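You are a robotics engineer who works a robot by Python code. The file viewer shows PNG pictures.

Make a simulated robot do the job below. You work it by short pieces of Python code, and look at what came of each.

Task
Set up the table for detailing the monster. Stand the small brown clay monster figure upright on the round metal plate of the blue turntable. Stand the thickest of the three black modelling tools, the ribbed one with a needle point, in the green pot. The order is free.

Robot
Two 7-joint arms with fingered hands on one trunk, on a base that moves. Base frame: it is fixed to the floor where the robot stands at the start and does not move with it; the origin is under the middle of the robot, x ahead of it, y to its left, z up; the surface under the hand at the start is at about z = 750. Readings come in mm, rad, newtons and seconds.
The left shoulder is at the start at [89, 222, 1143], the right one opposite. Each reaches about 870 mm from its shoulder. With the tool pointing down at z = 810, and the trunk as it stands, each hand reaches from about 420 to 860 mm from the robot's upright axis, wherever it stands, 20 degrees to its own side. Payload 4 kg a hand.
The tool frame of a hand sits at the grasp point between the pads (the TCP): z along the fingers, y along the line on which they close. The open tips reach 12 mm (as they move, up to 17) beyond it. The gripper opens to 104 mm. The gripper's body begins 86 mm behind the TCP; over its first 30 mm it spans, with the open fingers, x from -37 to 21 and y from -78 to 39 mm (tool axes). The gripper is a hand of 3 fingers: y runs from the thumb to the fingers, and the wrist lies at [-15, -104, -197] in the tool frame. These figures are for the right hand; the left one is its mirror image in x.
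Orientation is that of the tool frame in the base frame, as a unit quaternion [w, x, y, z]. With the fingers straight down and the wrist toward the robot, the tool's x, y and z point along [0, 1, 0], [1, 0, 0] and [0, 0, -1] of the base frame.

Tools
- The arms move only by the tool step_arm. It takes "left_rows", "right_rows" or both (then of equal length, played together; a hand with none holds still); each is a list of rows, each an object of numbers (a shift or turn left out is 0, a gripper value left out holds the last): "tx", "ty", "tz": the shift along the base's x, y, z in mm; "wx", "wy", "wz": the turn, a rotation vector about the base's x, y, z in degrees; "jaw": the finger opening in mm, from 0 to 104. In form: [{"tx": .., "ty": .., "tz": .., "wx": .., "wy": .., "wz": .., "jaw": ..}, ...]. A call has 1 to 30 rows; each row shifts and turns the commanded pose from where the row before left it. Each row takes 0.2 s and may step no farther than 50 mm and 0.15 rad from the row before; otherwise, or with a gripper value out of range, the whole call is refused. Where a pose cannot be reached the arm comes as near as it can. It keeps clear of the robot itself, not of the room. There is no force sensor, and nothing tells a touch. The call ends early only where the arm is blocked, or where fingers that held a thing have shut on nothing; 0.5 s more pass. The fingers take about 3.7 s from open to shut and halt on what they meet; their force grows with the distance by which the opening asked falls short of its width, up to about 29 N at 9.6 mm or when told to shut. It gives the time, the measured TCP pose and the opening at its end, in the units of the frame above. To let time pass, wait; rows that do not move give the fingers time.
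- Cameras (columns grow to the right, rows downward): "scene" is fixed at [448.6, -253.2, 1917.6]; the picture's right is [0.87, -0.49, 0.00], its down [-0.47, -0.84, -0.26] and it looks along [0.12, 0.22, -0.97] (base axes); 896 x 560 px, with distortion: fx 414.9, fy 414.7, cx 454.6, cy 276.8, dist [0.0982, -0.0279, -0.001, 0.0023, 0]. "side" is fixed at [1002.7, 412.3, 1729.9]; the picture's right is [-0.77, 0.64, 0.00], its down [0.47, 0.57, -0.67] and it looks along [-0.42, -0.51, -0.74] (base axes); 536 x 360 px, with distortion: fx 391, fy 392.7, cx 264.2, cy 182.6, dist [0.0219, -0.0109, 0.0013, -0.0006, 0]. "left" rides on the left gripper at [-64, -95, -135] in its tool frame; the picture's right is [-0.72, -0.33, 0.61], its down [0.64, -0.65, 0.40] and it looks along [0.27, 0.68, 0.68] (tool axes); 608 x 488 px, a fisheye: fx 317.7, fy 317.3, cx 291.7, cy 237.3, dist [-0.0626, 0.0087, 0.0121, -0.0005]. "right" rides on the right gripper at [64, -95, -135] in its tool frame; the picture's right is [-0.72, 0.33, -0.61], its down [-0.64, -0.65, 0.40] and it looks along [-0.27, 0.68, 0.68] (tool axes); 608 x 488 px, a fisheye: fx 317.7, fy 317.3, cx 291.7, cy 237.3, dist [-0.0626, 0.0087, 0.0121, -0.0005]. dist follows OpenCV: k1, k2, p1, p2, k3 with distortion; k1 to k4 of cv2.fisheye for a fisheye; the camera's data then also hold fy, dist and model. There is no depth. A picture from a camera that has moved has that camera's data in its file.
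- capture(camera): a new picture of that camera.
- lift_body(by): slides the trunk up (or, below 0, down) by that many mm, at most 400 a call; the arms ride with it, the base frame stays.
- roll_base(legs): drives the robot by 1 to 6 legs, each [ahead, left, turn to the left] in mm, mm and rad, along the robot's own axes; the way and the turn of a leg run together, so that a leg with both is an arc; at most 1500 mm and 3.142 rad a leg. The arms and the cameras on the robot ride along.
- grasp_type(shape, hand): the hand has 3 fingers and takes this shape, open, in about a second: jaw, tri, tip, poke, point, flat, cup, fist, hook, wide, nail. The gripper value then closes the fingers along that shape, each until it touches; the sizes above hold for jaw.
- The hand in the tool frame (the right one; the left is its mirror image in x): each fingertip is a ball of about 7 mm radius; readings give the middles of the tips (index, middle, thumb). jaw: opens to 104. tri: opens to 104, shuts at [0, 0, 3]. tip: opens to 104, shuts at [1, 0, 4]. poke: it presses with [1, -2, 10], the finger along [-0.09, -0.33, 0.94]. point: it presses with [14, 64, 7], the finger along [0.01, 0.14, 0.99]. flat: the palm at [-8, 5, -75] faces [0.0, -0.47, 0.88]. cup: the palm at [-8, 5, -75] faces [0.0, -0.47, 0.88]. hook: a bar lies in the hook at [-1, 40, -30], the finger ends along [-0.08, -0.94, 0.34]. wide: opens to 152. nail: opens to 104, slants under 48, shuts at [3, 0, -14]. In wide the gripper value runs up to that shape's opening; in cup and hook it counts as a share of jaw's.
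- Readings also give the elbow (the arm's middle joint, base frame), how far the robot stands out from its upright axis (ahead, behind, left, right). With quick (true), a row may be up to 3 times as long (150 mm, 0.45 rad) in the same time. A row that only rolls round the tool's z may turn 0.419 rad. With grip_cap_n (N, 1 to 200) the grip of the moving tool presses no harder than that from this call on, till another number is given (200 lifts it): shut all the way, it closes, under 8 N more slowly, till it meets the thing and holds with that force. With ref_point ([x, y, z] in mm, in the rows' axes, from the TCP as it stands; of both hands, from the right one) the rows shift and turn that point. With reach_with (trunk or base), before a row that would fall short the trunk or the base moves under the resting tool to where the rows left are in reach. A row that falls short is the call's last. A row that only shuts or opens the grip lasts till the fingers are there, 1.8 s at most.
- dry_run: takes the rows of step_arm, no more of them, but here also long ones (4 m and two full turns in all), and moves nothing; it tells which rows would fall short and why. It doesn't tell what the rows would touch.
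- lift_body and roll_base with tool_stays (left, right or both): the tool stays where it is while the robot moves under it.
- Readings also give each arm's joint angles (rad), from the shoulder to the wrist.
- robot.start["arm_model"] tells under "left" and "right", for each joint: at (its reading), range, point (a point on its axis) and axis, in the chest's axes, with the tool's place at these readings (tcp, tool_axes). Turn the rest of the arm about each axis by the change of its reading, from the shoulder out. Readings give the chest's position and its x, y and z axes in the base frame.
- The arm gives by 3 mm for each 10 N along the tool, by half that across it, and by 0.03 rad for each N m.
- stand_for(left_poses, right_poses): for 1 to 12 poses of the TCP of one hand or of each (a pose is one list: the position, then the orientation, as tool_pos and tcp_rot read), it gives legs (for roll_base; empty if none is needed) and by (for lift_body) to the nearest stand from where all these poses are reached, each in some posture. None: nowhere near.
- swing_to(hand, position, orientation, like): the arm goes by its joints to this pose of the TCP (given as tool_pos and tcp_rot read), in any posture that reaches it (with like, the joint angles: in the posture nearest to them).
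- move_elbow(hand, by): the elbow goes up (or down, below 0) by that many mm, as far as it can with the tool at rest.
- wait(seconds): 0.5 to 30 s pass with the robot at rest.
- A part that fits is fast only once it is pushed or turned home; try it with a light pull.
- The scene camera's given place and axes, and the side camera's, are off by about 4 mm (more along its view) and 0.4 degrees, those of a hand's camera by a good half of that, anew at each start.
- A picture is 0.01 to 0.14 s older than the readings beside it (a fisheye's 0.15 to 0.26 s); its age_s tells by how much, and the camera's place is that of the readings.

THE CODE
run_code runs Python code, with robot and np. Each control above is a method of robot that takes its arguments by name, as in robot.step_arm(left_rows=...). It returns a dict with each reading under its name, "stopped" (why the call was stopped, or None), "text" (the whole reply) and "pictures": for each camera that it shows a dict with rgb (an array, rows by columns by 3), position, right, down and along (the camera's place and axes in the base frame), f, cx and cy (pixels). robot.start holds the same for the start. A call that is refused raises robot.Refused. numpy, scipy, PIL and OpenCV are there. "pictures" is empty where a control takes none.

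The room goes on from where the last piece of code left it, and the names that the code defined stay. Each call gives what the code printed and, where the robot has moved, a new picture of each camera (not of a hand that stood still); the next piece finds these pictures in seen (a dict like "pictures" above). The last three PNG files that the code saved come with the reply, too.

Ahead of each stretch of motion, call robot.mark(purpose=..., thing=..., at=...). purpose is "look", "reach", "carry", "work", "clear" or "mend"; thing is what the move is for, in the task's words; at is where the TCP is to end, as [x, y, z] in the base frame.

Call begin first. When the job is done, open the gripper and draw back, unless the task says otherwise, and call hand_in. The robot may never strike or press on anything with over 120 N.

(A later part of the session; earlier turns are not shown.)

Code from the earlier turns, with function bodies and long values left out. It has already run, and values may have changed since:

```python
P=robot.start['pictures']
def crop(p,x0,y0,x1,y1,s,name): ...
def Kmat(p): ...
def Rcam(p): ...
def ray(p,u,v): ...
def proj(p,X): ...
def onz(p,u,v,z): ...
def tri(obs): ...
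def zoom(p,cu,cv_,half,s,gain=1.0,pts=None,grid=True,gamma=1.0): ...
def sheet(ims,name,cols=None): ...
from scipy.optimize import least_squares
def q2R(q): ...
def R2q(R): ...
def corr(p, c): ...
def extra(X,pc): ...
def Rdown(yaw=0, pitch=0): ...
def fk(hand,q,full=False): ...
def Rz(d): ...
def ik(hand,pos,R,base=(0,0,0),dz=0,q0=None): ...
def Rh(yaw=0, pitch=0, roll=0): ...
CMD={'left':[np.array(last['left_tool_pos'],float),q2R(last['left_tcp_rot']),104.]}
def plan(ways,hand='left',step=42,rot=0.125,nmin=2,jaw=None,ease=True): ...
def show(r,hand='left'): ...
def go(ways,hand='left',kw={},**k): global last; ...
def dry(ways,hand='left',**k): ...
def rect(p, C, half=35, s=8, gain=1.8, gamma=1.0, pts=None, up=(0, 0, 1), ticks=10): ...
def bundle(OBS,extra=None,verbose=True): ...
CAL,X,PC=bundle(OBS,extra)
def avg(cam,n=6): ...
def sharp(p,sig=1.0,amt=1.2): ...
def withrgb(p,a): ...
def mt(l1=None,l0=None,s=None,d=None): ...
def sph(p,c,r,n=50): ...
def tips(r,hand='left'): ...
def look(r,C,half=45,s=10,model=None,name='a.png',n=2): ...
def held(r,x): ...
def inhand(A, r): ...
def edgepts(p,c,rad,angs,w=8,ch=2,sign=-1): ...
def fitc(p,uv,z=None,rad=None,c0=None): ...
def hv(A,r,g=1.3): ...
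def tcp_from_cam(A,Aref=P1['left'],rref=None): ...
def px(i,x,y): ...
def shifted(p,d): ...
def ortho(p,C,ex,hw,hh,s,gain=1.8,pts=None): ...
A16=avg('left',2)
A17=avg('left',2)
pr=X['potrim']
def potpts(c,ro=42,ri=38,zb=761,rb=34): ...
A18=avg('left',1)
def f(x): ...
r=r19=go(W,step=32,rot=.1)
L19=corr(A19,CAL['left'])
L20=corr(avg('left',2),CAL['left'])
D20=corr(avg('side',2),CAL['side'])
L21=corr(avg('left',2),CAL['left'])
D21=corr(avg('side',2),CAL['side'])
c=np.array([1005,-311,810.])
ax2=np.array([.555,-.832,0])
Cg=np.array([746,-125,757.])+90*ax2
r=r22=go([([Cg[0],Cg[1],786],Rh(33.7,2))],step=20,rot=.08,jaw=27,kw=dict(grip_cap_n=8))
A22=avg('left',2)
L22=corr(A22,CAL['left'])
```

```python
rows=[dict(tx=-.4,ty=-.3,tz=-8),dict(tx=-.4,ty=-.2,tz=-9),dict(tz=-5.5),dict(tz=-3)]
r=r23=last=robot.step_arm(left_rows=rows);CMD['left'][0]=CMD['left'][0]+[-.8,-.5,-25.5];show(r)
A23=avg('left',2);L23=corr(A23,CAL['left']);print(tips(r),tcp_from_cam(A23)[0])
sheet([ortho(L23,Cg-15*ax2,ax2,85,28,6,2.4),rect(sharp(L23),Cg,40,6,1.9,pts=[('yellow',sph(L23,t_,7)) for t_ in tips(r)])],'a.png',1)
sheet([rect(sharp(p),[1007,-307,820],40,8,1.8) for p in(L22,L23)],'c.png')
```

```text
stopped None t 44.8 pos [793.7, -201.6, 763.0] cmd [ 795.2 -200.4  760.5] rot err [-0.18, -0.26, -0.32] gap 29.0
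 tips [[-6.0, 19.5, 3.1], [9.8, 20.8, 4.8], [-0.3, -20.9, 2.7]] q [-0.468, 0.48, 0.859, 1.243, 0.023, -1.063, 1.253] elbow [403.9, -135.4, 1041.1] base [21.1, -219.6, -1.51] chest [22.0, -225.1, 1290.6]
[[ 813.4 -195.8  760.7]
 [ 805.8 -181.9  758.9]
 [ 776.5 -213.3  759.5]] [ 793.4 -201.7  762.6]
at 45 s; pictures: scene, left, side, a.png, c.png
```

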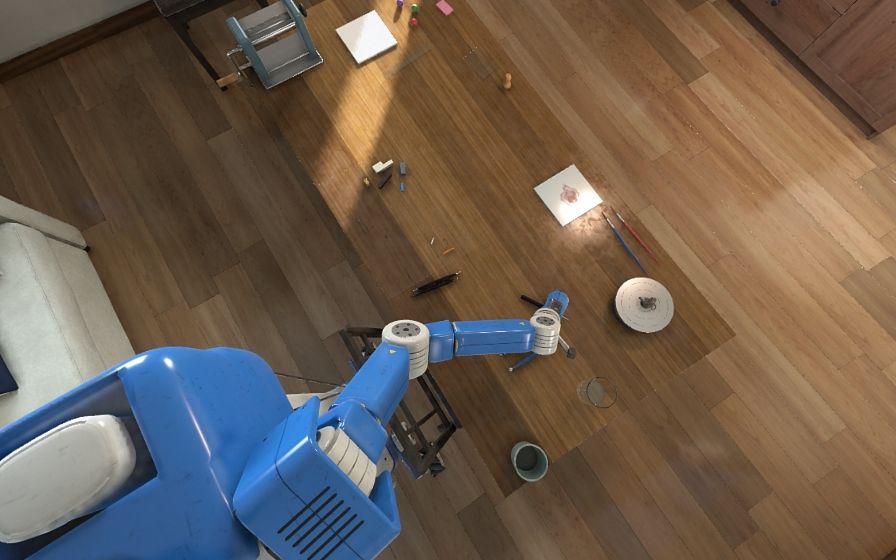

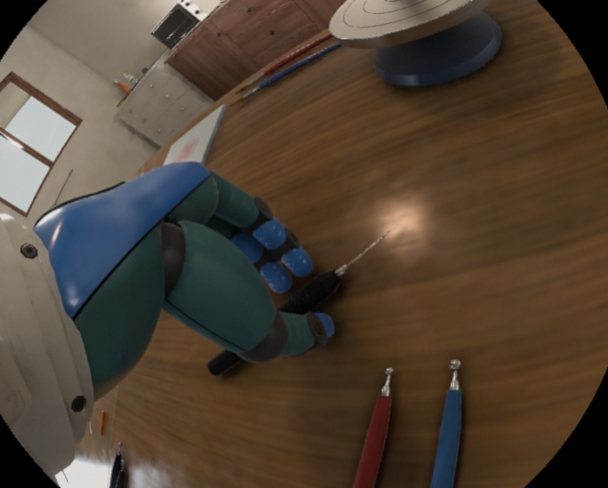

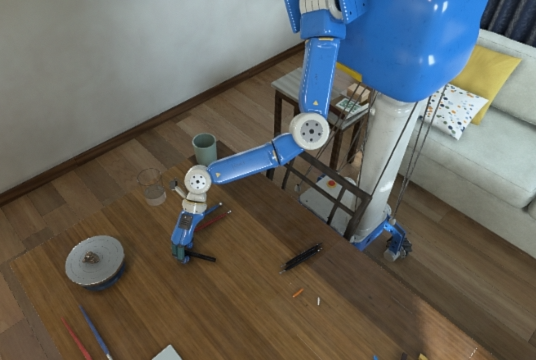

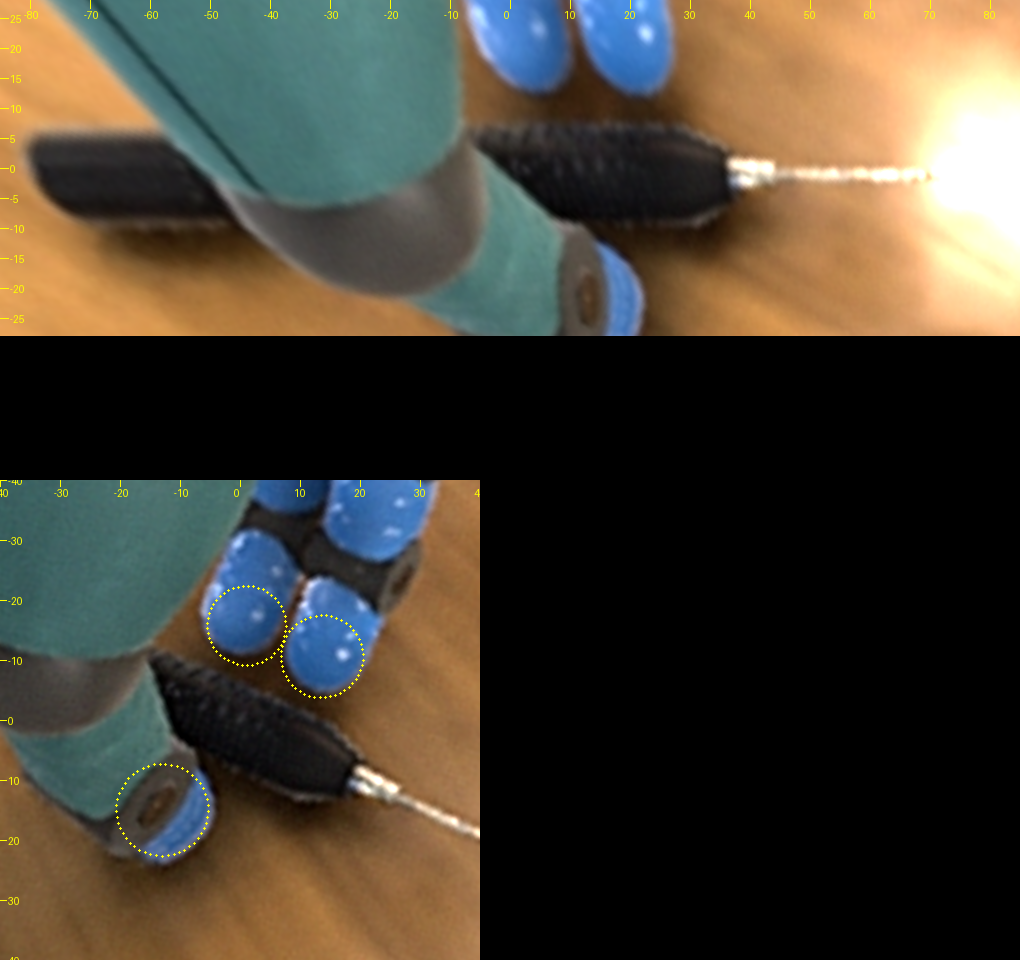

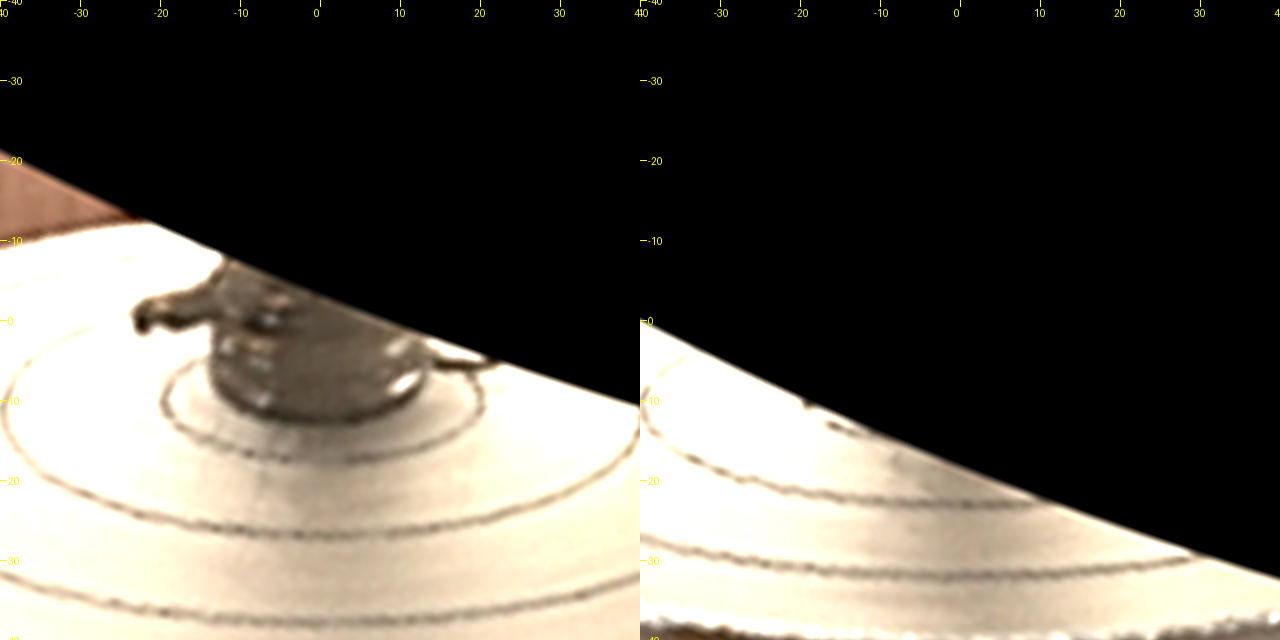

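```python
r=r24=last=robot.step_arm(left_rows=[dict(jaw=0)]*5,grip_cap_n=7);show(r)
A24=avg('left',2);L24=corr(A24,CAL['left']);print(tips(r),tcp_from_cam(A24)[0])
sheet([rect(sharp(p),Cg,45,7,1.9,pts=[('yellow',sph(p,t_,7)) for t_ in tips(q)]) for p,q in((L23,r23),(L24,r24))],'a.png')
```

```text
stopped None t 47.4 pos [793.7, -202.1, 763.1] cmd [ 795.2 -200.4  760.5] rot err [0.07, -0.26, -0.42] gap 7.3
 tips [[-5.7, 8.6, 3.7], [11.2, 9.0, 3.6], [-0.5, -14.6, 3.2]] q [-0.468, 0.48, 0.859, 1.244, 0.023, -1.063, 1.253] elbow [403.9, -135.4, 1041.1] base [21.1, -219.6, -1.51] chest [22.0, -225.3, 1290.5]
[[ 804.1 -202.1  759.8]
 [ 795.2 -187.7  759.8]
 [ 781.9 -210.5  759.3]] [ 793.3 -202.2  762.8]
at 47 s; pictures: scene, left, side, a.png
```

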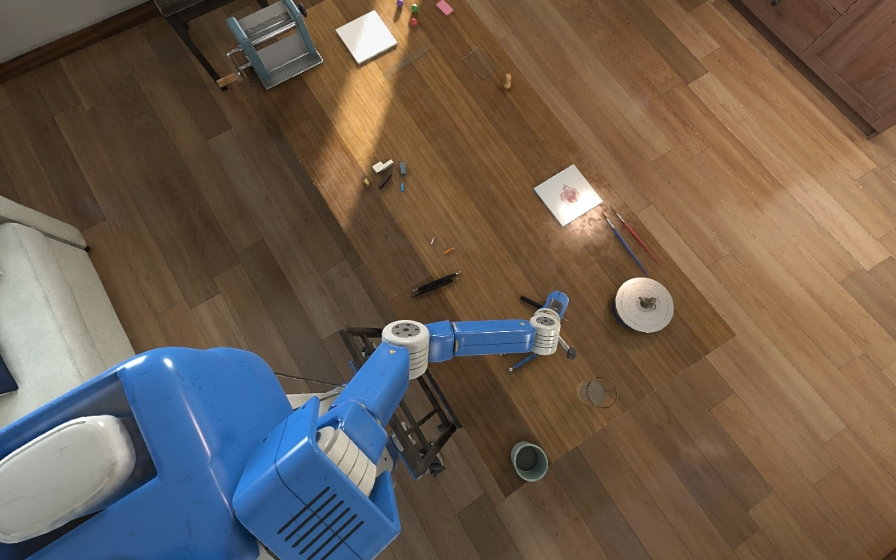

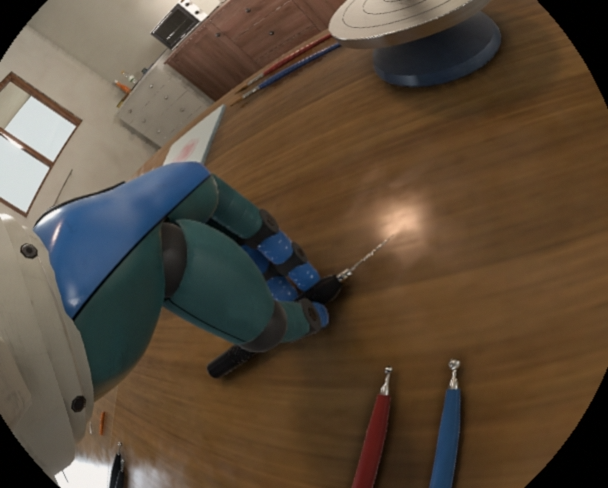

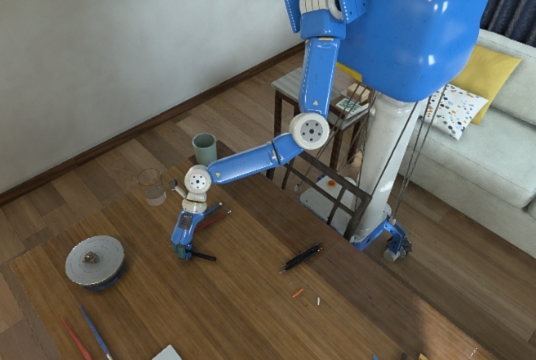

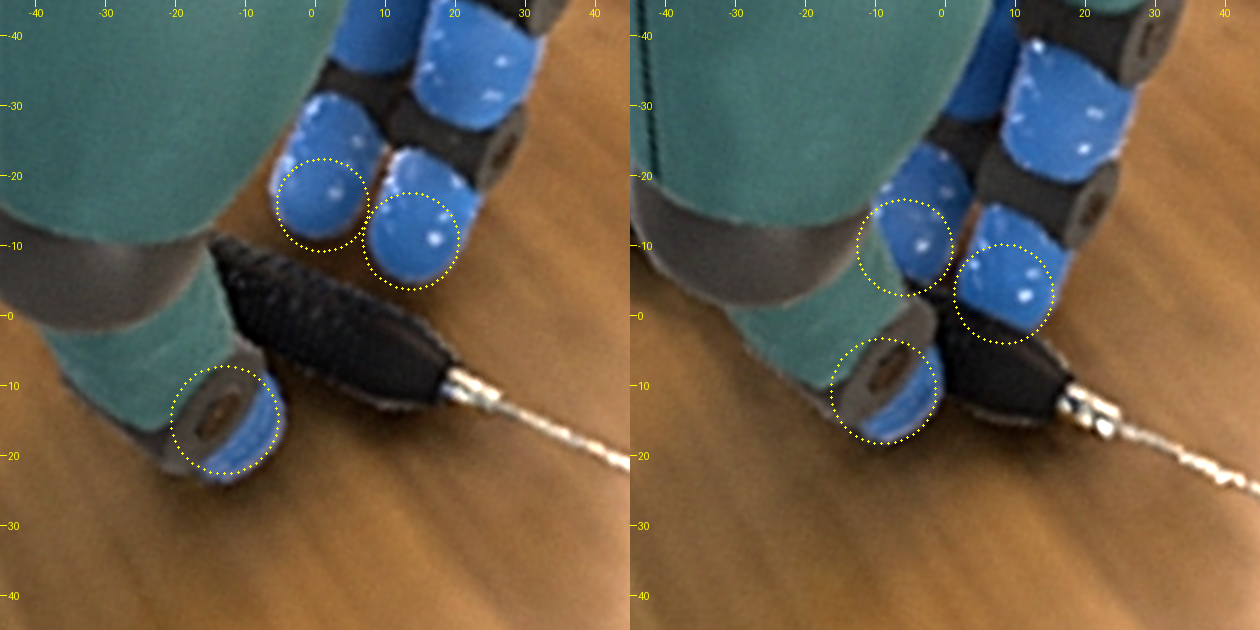

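```python
robot.mark(purpose='carry',thing='thick ribbed black modelling tool with a needle point',at=[517,-502,843])
r=r25=last=robot.step_arm(left_rows=[dict(tz=5)]+[dict(tz=8)]*4);CMD['left'][0]=CMD['left'][0]+[0,0,37];show(r)
A25=avg('left',2);L25=corr(A25,CAL['left']);print(tips(r),tcp_from_cam(A25)[0])
sheet([zoom(p,335,285,66,4,1.8) for p in(A24,A25)]+[zoom(p,225,362,22,12,1.8) for p in(A24,A25)],'a.png',2)
rect(sharp(L25),[1007,-307,825],40,8,1.5).save('c.png')
```

```text
stopped None t 49.4 pos [795.7, -199.9, 798.6] cmd [ 795.2 -200.4  797.5] rot err [-0.03, -0.21, -0.32] gap 7.4
 tips [[-5.7, 8.6, 3.7], [10.6, 7.6, 2.2], [-0.5, -14.6, 3.2]] q [-0.518, 0.492, 0.873, 1.358, 0.07, -1.155, 1.241] elbow [404.0, -124.7, 1049.3] base [21.1, -219.6, -1.51] chest [23.8, -224.8, 1291.0]
[[ 806.1 -199.9  795.2]
 [ 796.3 -186.8  796.7]
 [ 783.9 -208.3  794.9]] [ 794.7 -201.3  798. ]
at 49 s; pictures: scene, left, side, a.png, c.png
```

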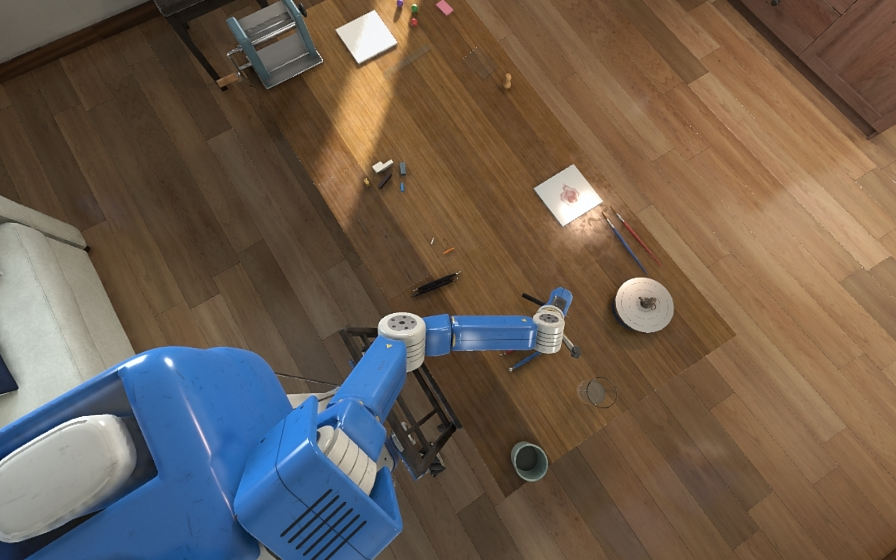

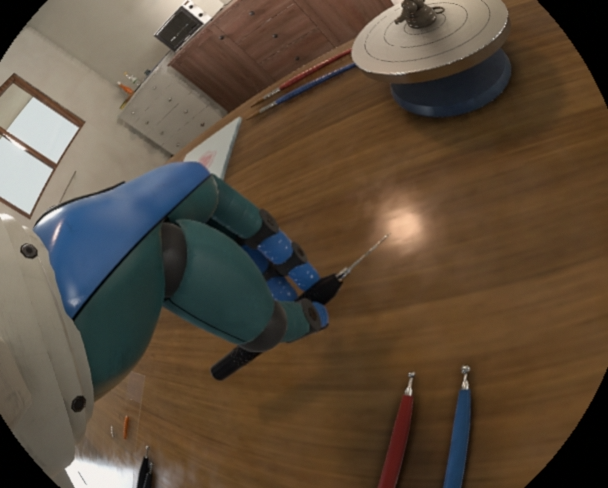

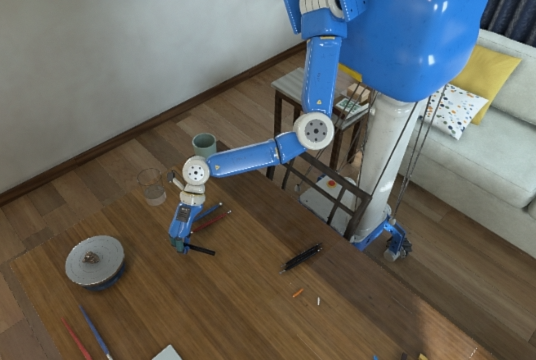

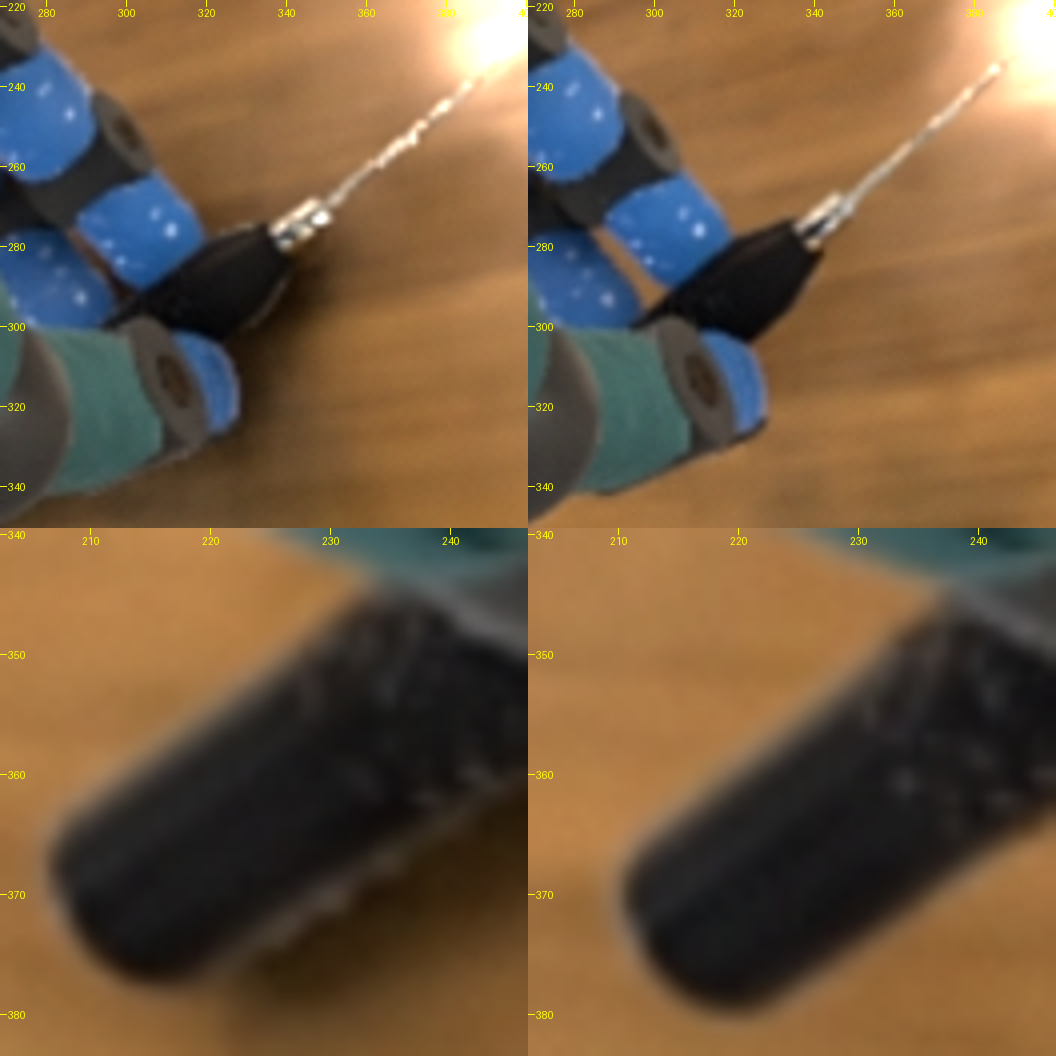

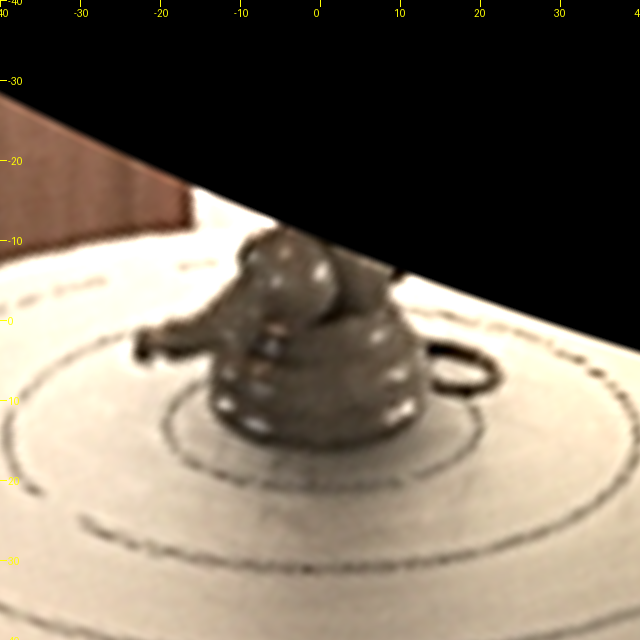

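```python
W=[([712,-205,872],Rh(12,0,-58))]
d=dry(W,step=14,rot=.055)
if 'every row is in reach' in d['text']:
    r=r26=go(W,step=14,rot=.055)
    A26=avg('left',2);L26=corr(A26,CAL['left'])
    sheet([zoom(p,335,285,66,4,1.8) for p in(A25,A26)]+[zoom(p,225,362,22,12,1.8) for p in(A25,A26)],'a.png',2)
```

```text
20 rows every row is in reach
left fingertips at the last pose, as now bent (base frame): [[721.0, -209.0, 875.0], [719.0, -199.0, 861.0], [699.0, -209.0, 870.0]]
stopped None t 53.7 pos [711.6, -205.0, 871.9] cmd [ 712. -205.  872.] rot err [0.02, -0.28, 0.22] gap 6.0
 tips [[-5.9, 8.2, 4.5], [10.3, 8.4, 2.8], [-0.5, -14.6, 3.2]] q [-0.836, 0.119, 1.007, 1.499, 1.977, -0.483, -0.141] elbow [267.3, -34.4, 1074.2] base [21.1, -219.6, -1.51] chest [23.9, -223.4, 1290.5]
at 54 s; pictures: scene, left, side, a.png
```

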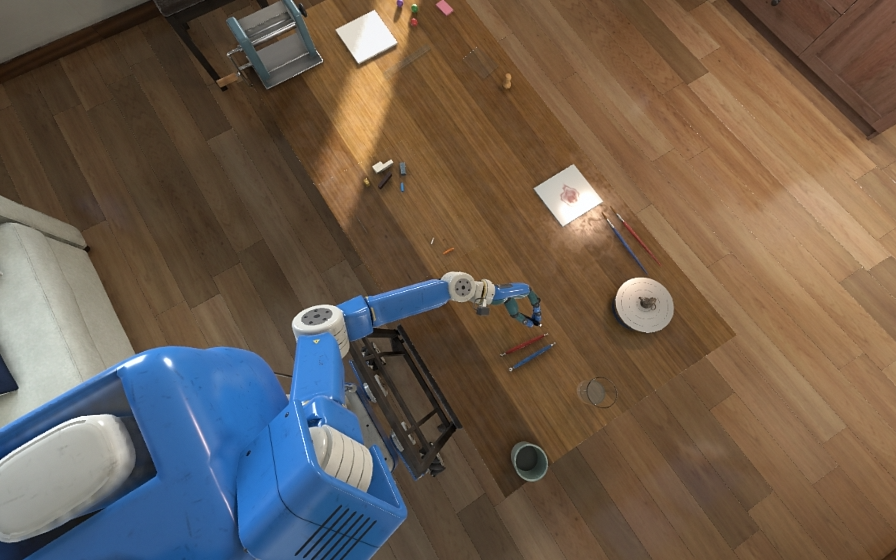

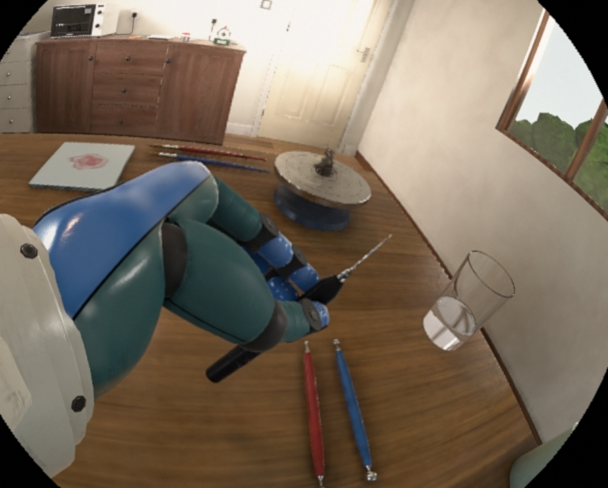

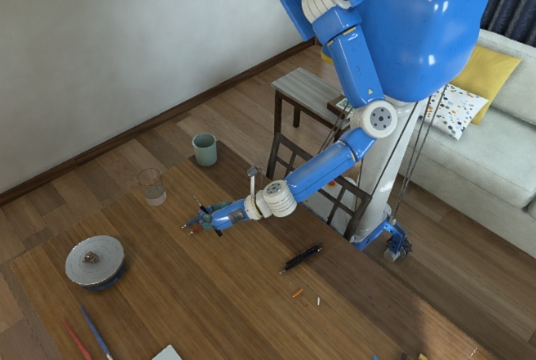

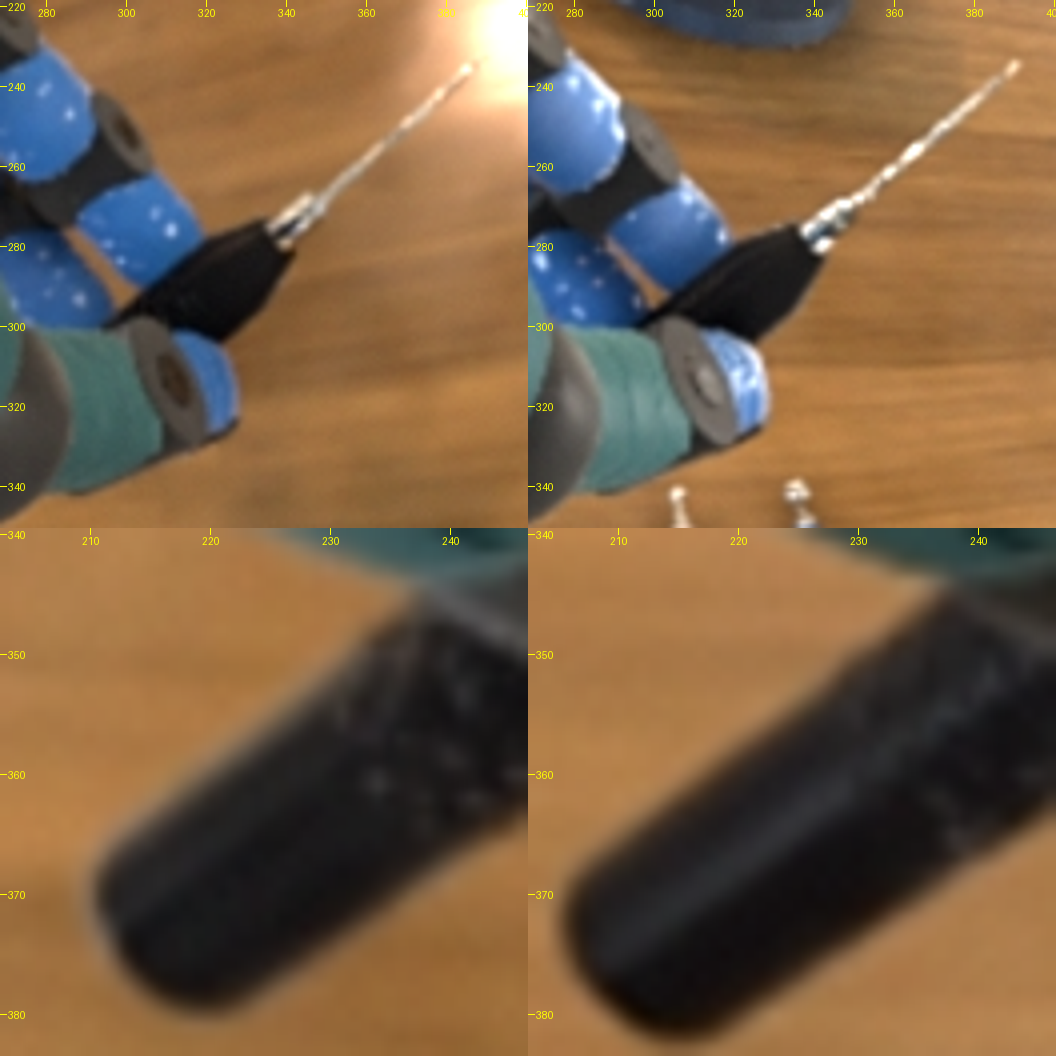

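```python
R0_=q2R(robot.start['left_tcp_rot'])
def toolcam(A):
    q=dict(A);q['position']=np.array([-64,-95,-135.]);q['right'],q['down'],q['along']=(R0_.T@Rcam(P['left'])).T
    return corr(q,CAL['left'])
def inhand_tool(A,neck_uv,butt_uv,pin=np.array([0,-3.,5.5])):
    T=toolcam(A);o,d1=ray(T,*neck_uv);_,d2=ray(T,*butt_uv)
    def f(x):
        a=o+d1*x[0];b_=o+d2*x[1];u=(b_-a)/np.linalg.norm(b_-a);w=pin-a
        return np.r_[np.linalg.norm(a-b_)-110.5,w-(w@u)*u]
    s=least_squares(f,[170,220]);return o+d1*s.x[0],o+d2*s.x[1],s.fun
print(inhand_tool(A24,(337.5,278.5),(214,370)))
print(inhand_tool(A25,(337,278),(217.5,373)))
n_,butt_t,_=inhand_tool(A26,(339,279),(213,374.7));print(n_,butt_t,_)
Rp=Rh(-40,0,-62);print('axis',np.round(Rp@(n_-butt_t)/110.5,2).tolist())
pa=np.array([534,-485,837.]);near=-Rp[:,2]*[1,1,0];near/=np.linalg.norm(near)
pp=pa+12*near+[0,0,24]-Rp@butt_t;print(pp)
robot.mark(purpose='carry',thing='thick ribbed black modelling tool with a needle point',at=[float(pp[0]),float(pp[1]),843])
W=[([600,-370,935],Rh(-16,0,-61)),(pp,Rp)]
d=dry(W,step=16,rot=.055)
if 'every row is in reach' in d['text']:
    r=r27=go(W,step=16,rot=.055)
    A27=avg('left',2);L27=corr(A27,CAL['left']);S27=corr(avg('scene',1),CAL['scene']);D27=corr(avg('side',1),CAL['side'])
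    b=np.array(r['left_tool_pos'])+q2R(r['left_tcp_rot'])@butt_t;print(b,tcp_from_cam(A27)[0])
    sheet([rect(L27,pa,80,4,1.7,pts=potpts(pa,40,36,757,31.5)+[('red',b)])]+[rect(p,pr+[0,0,20],80,4,1.7,pts=potpts(pr,40,36,761,31.5)+[('red',b+[-3,0,4])]) for p in(S27,D27)]+[zoom(A27,300,310,106,3,1.8)],'a.png',2)
```

```text
(array([-21.8,  -3.1,   5.3]), array([88.7, -2.4,  6.1]), array([-0.,  0., -0.,  0.]))
(array([-21.8,  -2.9,   4.9]), array([88.6, -4.6,  8.7]), array([-0. ,  0. ,  0.2, -0.2]))
[-22.   -3.1   6.6] [88.4 -6.8  3.8] [ 0.   0.   0.9 -0.6]
axis [-0.29, -0.4, 0.87]
[ 522.4 -509.4  940.8]
24 rows every row is in reach
left fingertips at the last pose, as now bent (base frame): [[524.0, -519.0, 944.0], [529.0, -512.0, 930.0], [510.0, -502.0, 939.0]]
stopped None t 59.0 pos [520.7, -509.0, 939.6] cmd [ 522.4 -509.4  940.8] rot err [0.22, -0.03, 0.43] gap 4.5
 tips [[-5.7, 7.7, 4.6], [11.1, 7.5, 3.3], [0.4, -14.3, 3.7]] q [-0.756, 0.391, 0.583, 1.936, 1.772, -0.661, 0.063] elbow [354.3, -57.1, 1070.2] base [21.1, -219.6, -1.51] chest [24.0, -224.8, 1290.4]
[ 539.8 -474.9  859.9] [ 519.8 -508.7  940.1]
at 59 s; pictures: scene, left, side, a.png
```

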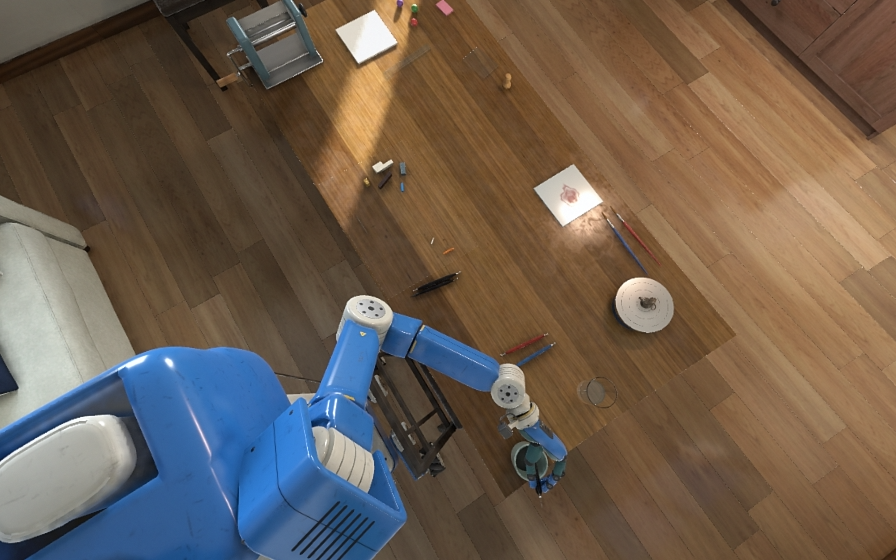

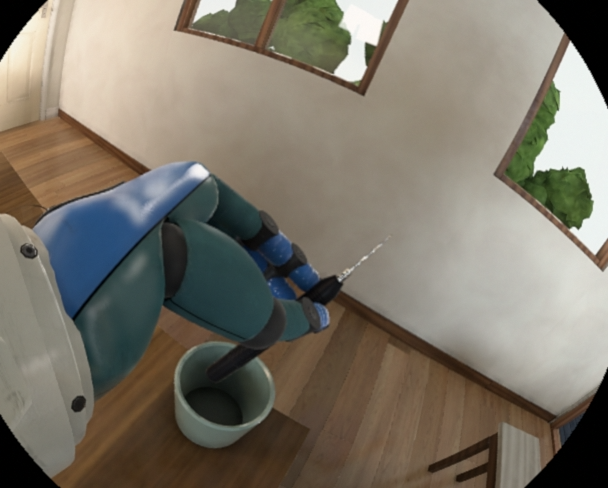

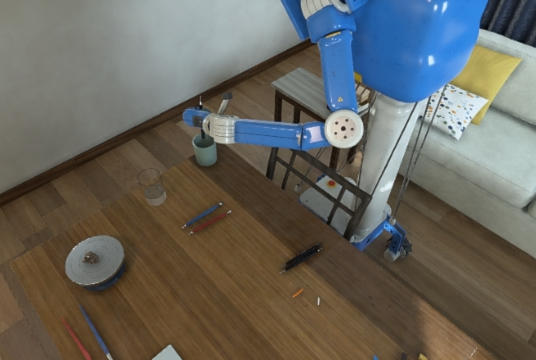

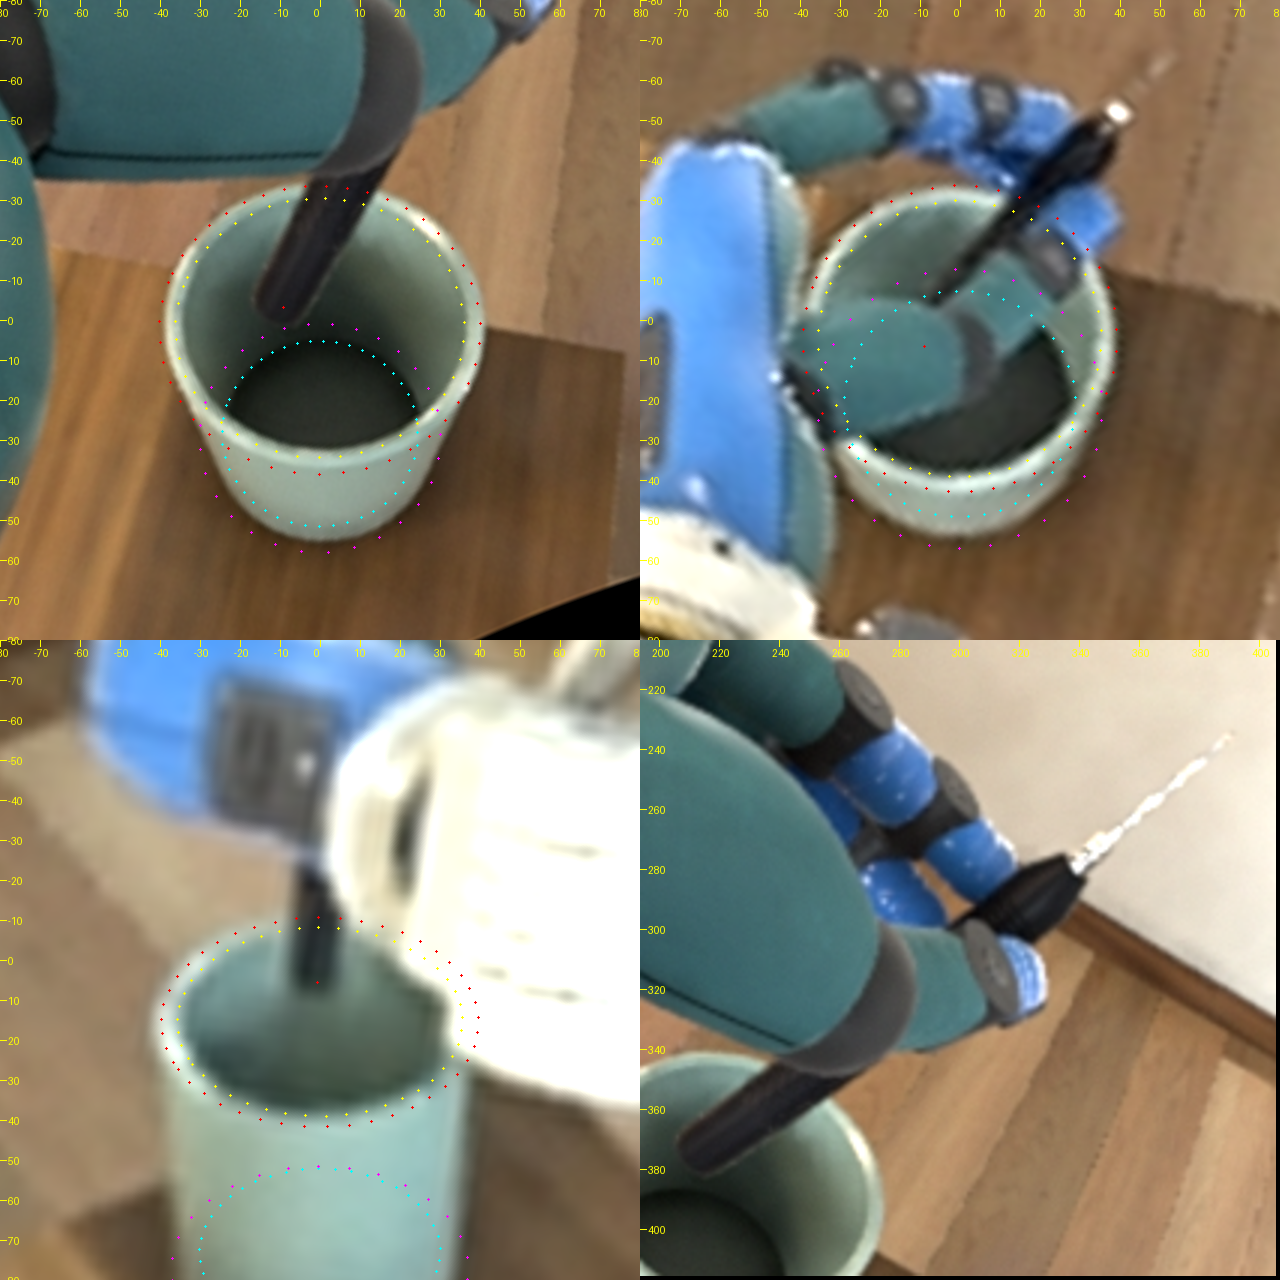

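```python
robot.mark(purpose='carry',thing='thick ribbed black modelling tool with a needle point',at=[523,-503,847])
r=r28=go([([523,-503,847],None)],step=14)
A28=avg('left',1);L28=corr(A28,CAL['left']);S28=corr(avg('scene',1),CAL['scene']);D28=corr(avg('side',1),CAL['side'])
b=np.array(r['left_tool_pos'])+q2R(r['left_tcp_rot'])@butt_t;print(b,tcp_from_cam(A28)[0],tips(r))
sheet([rect(L28,pa,80,4,1.7,pts=potpts(pa,40,36,757,31.5)+[('red',b)])]+[rect(p,pr,80,4,1.7) for p in(S28,D28)]+[zoom(A28,300,310,106,3,1.8)],'a.png',2)
```

```text
stopped None t 61.2 pos [522.1, -501.9, 846.6] cmd [ 523. -503.  847.] rot err [0.18, 0.1, -0.03] gap 4.5
 tips [[-5.7, 7.7, 4.6], [11.0, 9.3, 3.2], [0.4, -14.3, 3.7]] q [-0.616, 0.276, 0.576, 1.642, 1.862, -0.761, -0.283] elbow [329.3, -97.6, 1029.1] base [21.1, -219.6, -1.51] chest [24.0, -224.9, 1290.4]
[ 541.3 -468.1  766.8] [ 521.4 -501.9  847.5] [[ 523.7 -512.   849.4]
 [ 530.7 -506.1  835.4]
 [ 509.2 -495.1  844.6]]
at 61 s; pictures: scene, left, side, a.png
```

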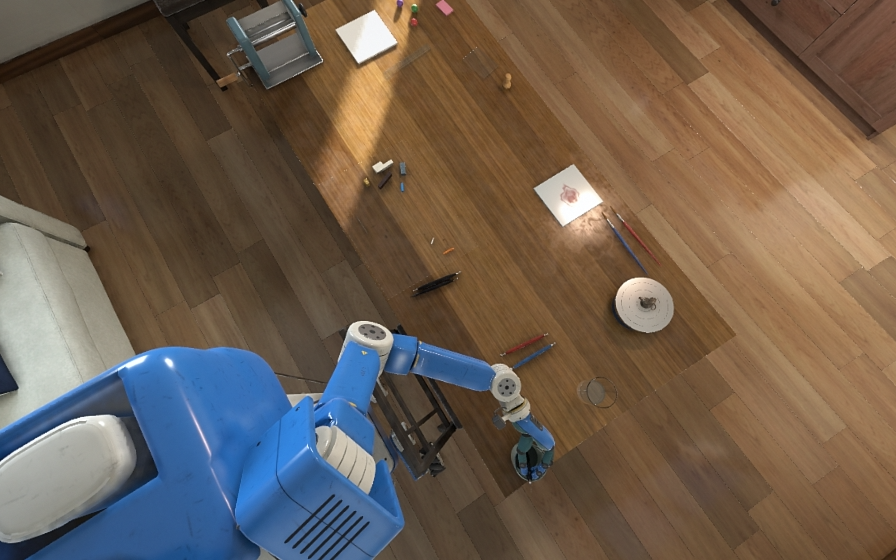

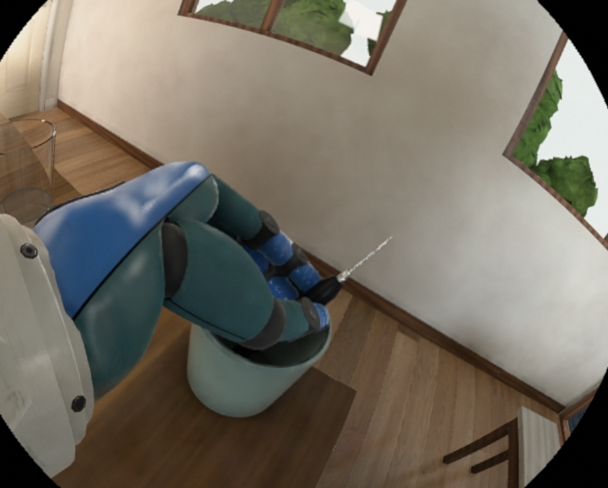

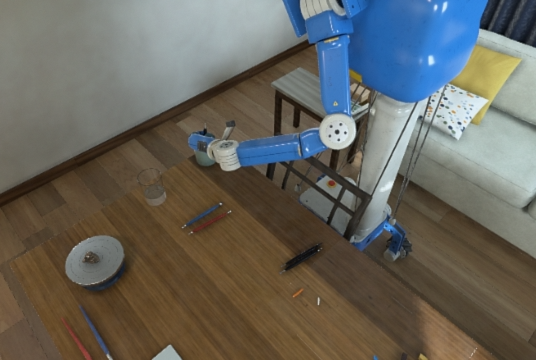

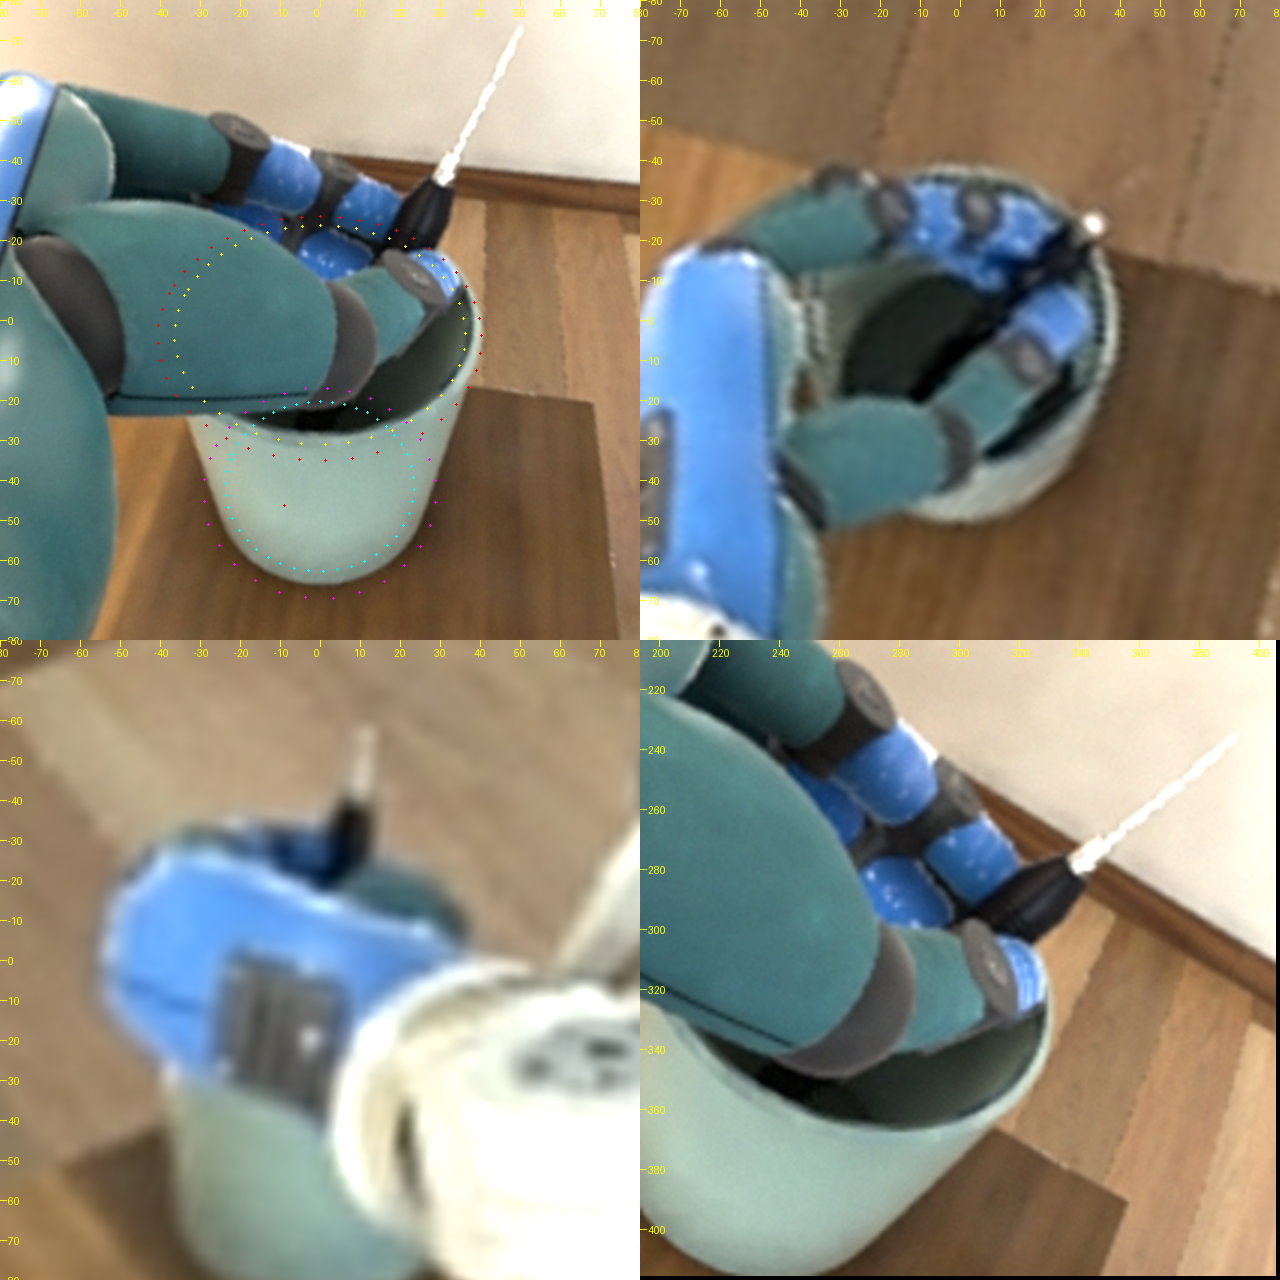

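```python
robot.mark(purpose='clear',thing='thick ribbed black modelling tool with a needle point',at=[590,-420,960])
r=r29=last=robot.step_arm(left_rows=[dict(jaw=20)]*4);show(r)
A29=avg('left',1);L29=corr(A29,CAL['left']);S29=corr(avg('scene',1),CAL['scene']);D29=corr(avg('side',1),CAL['side'])
sheet([rect(L29,pa,80,4,1.7,pts=potpts(pa,40,36,757,31.5))]+[rect(p,pr,80,4,1.7) for p in(S29,D29)]+[zoom(A29,300,310,106,3,1.8)],'a.png',2)
```

```text
stopped None t 63.5 pos [522.6, -501.8, 846.7] cmd [ 523. -503.  847.] rot err [0.08, -0.06, -0.04] gap 18.5
 tips [[-6.4, 17.0, 4.2], [11.4, 17.5, 4.3], [-0.1, -18.1, 4.2]] q [-0.613, 0.276, 0.578, 1.639, 1.864, -0.763, -0.284] elbow [327.8, -96.1, 1030.3] base [21.1, -219.6, -1.51] chest [23.1, -224.5, 1288.2]
at 64 s; pictures: scene, left, side, a.png
```

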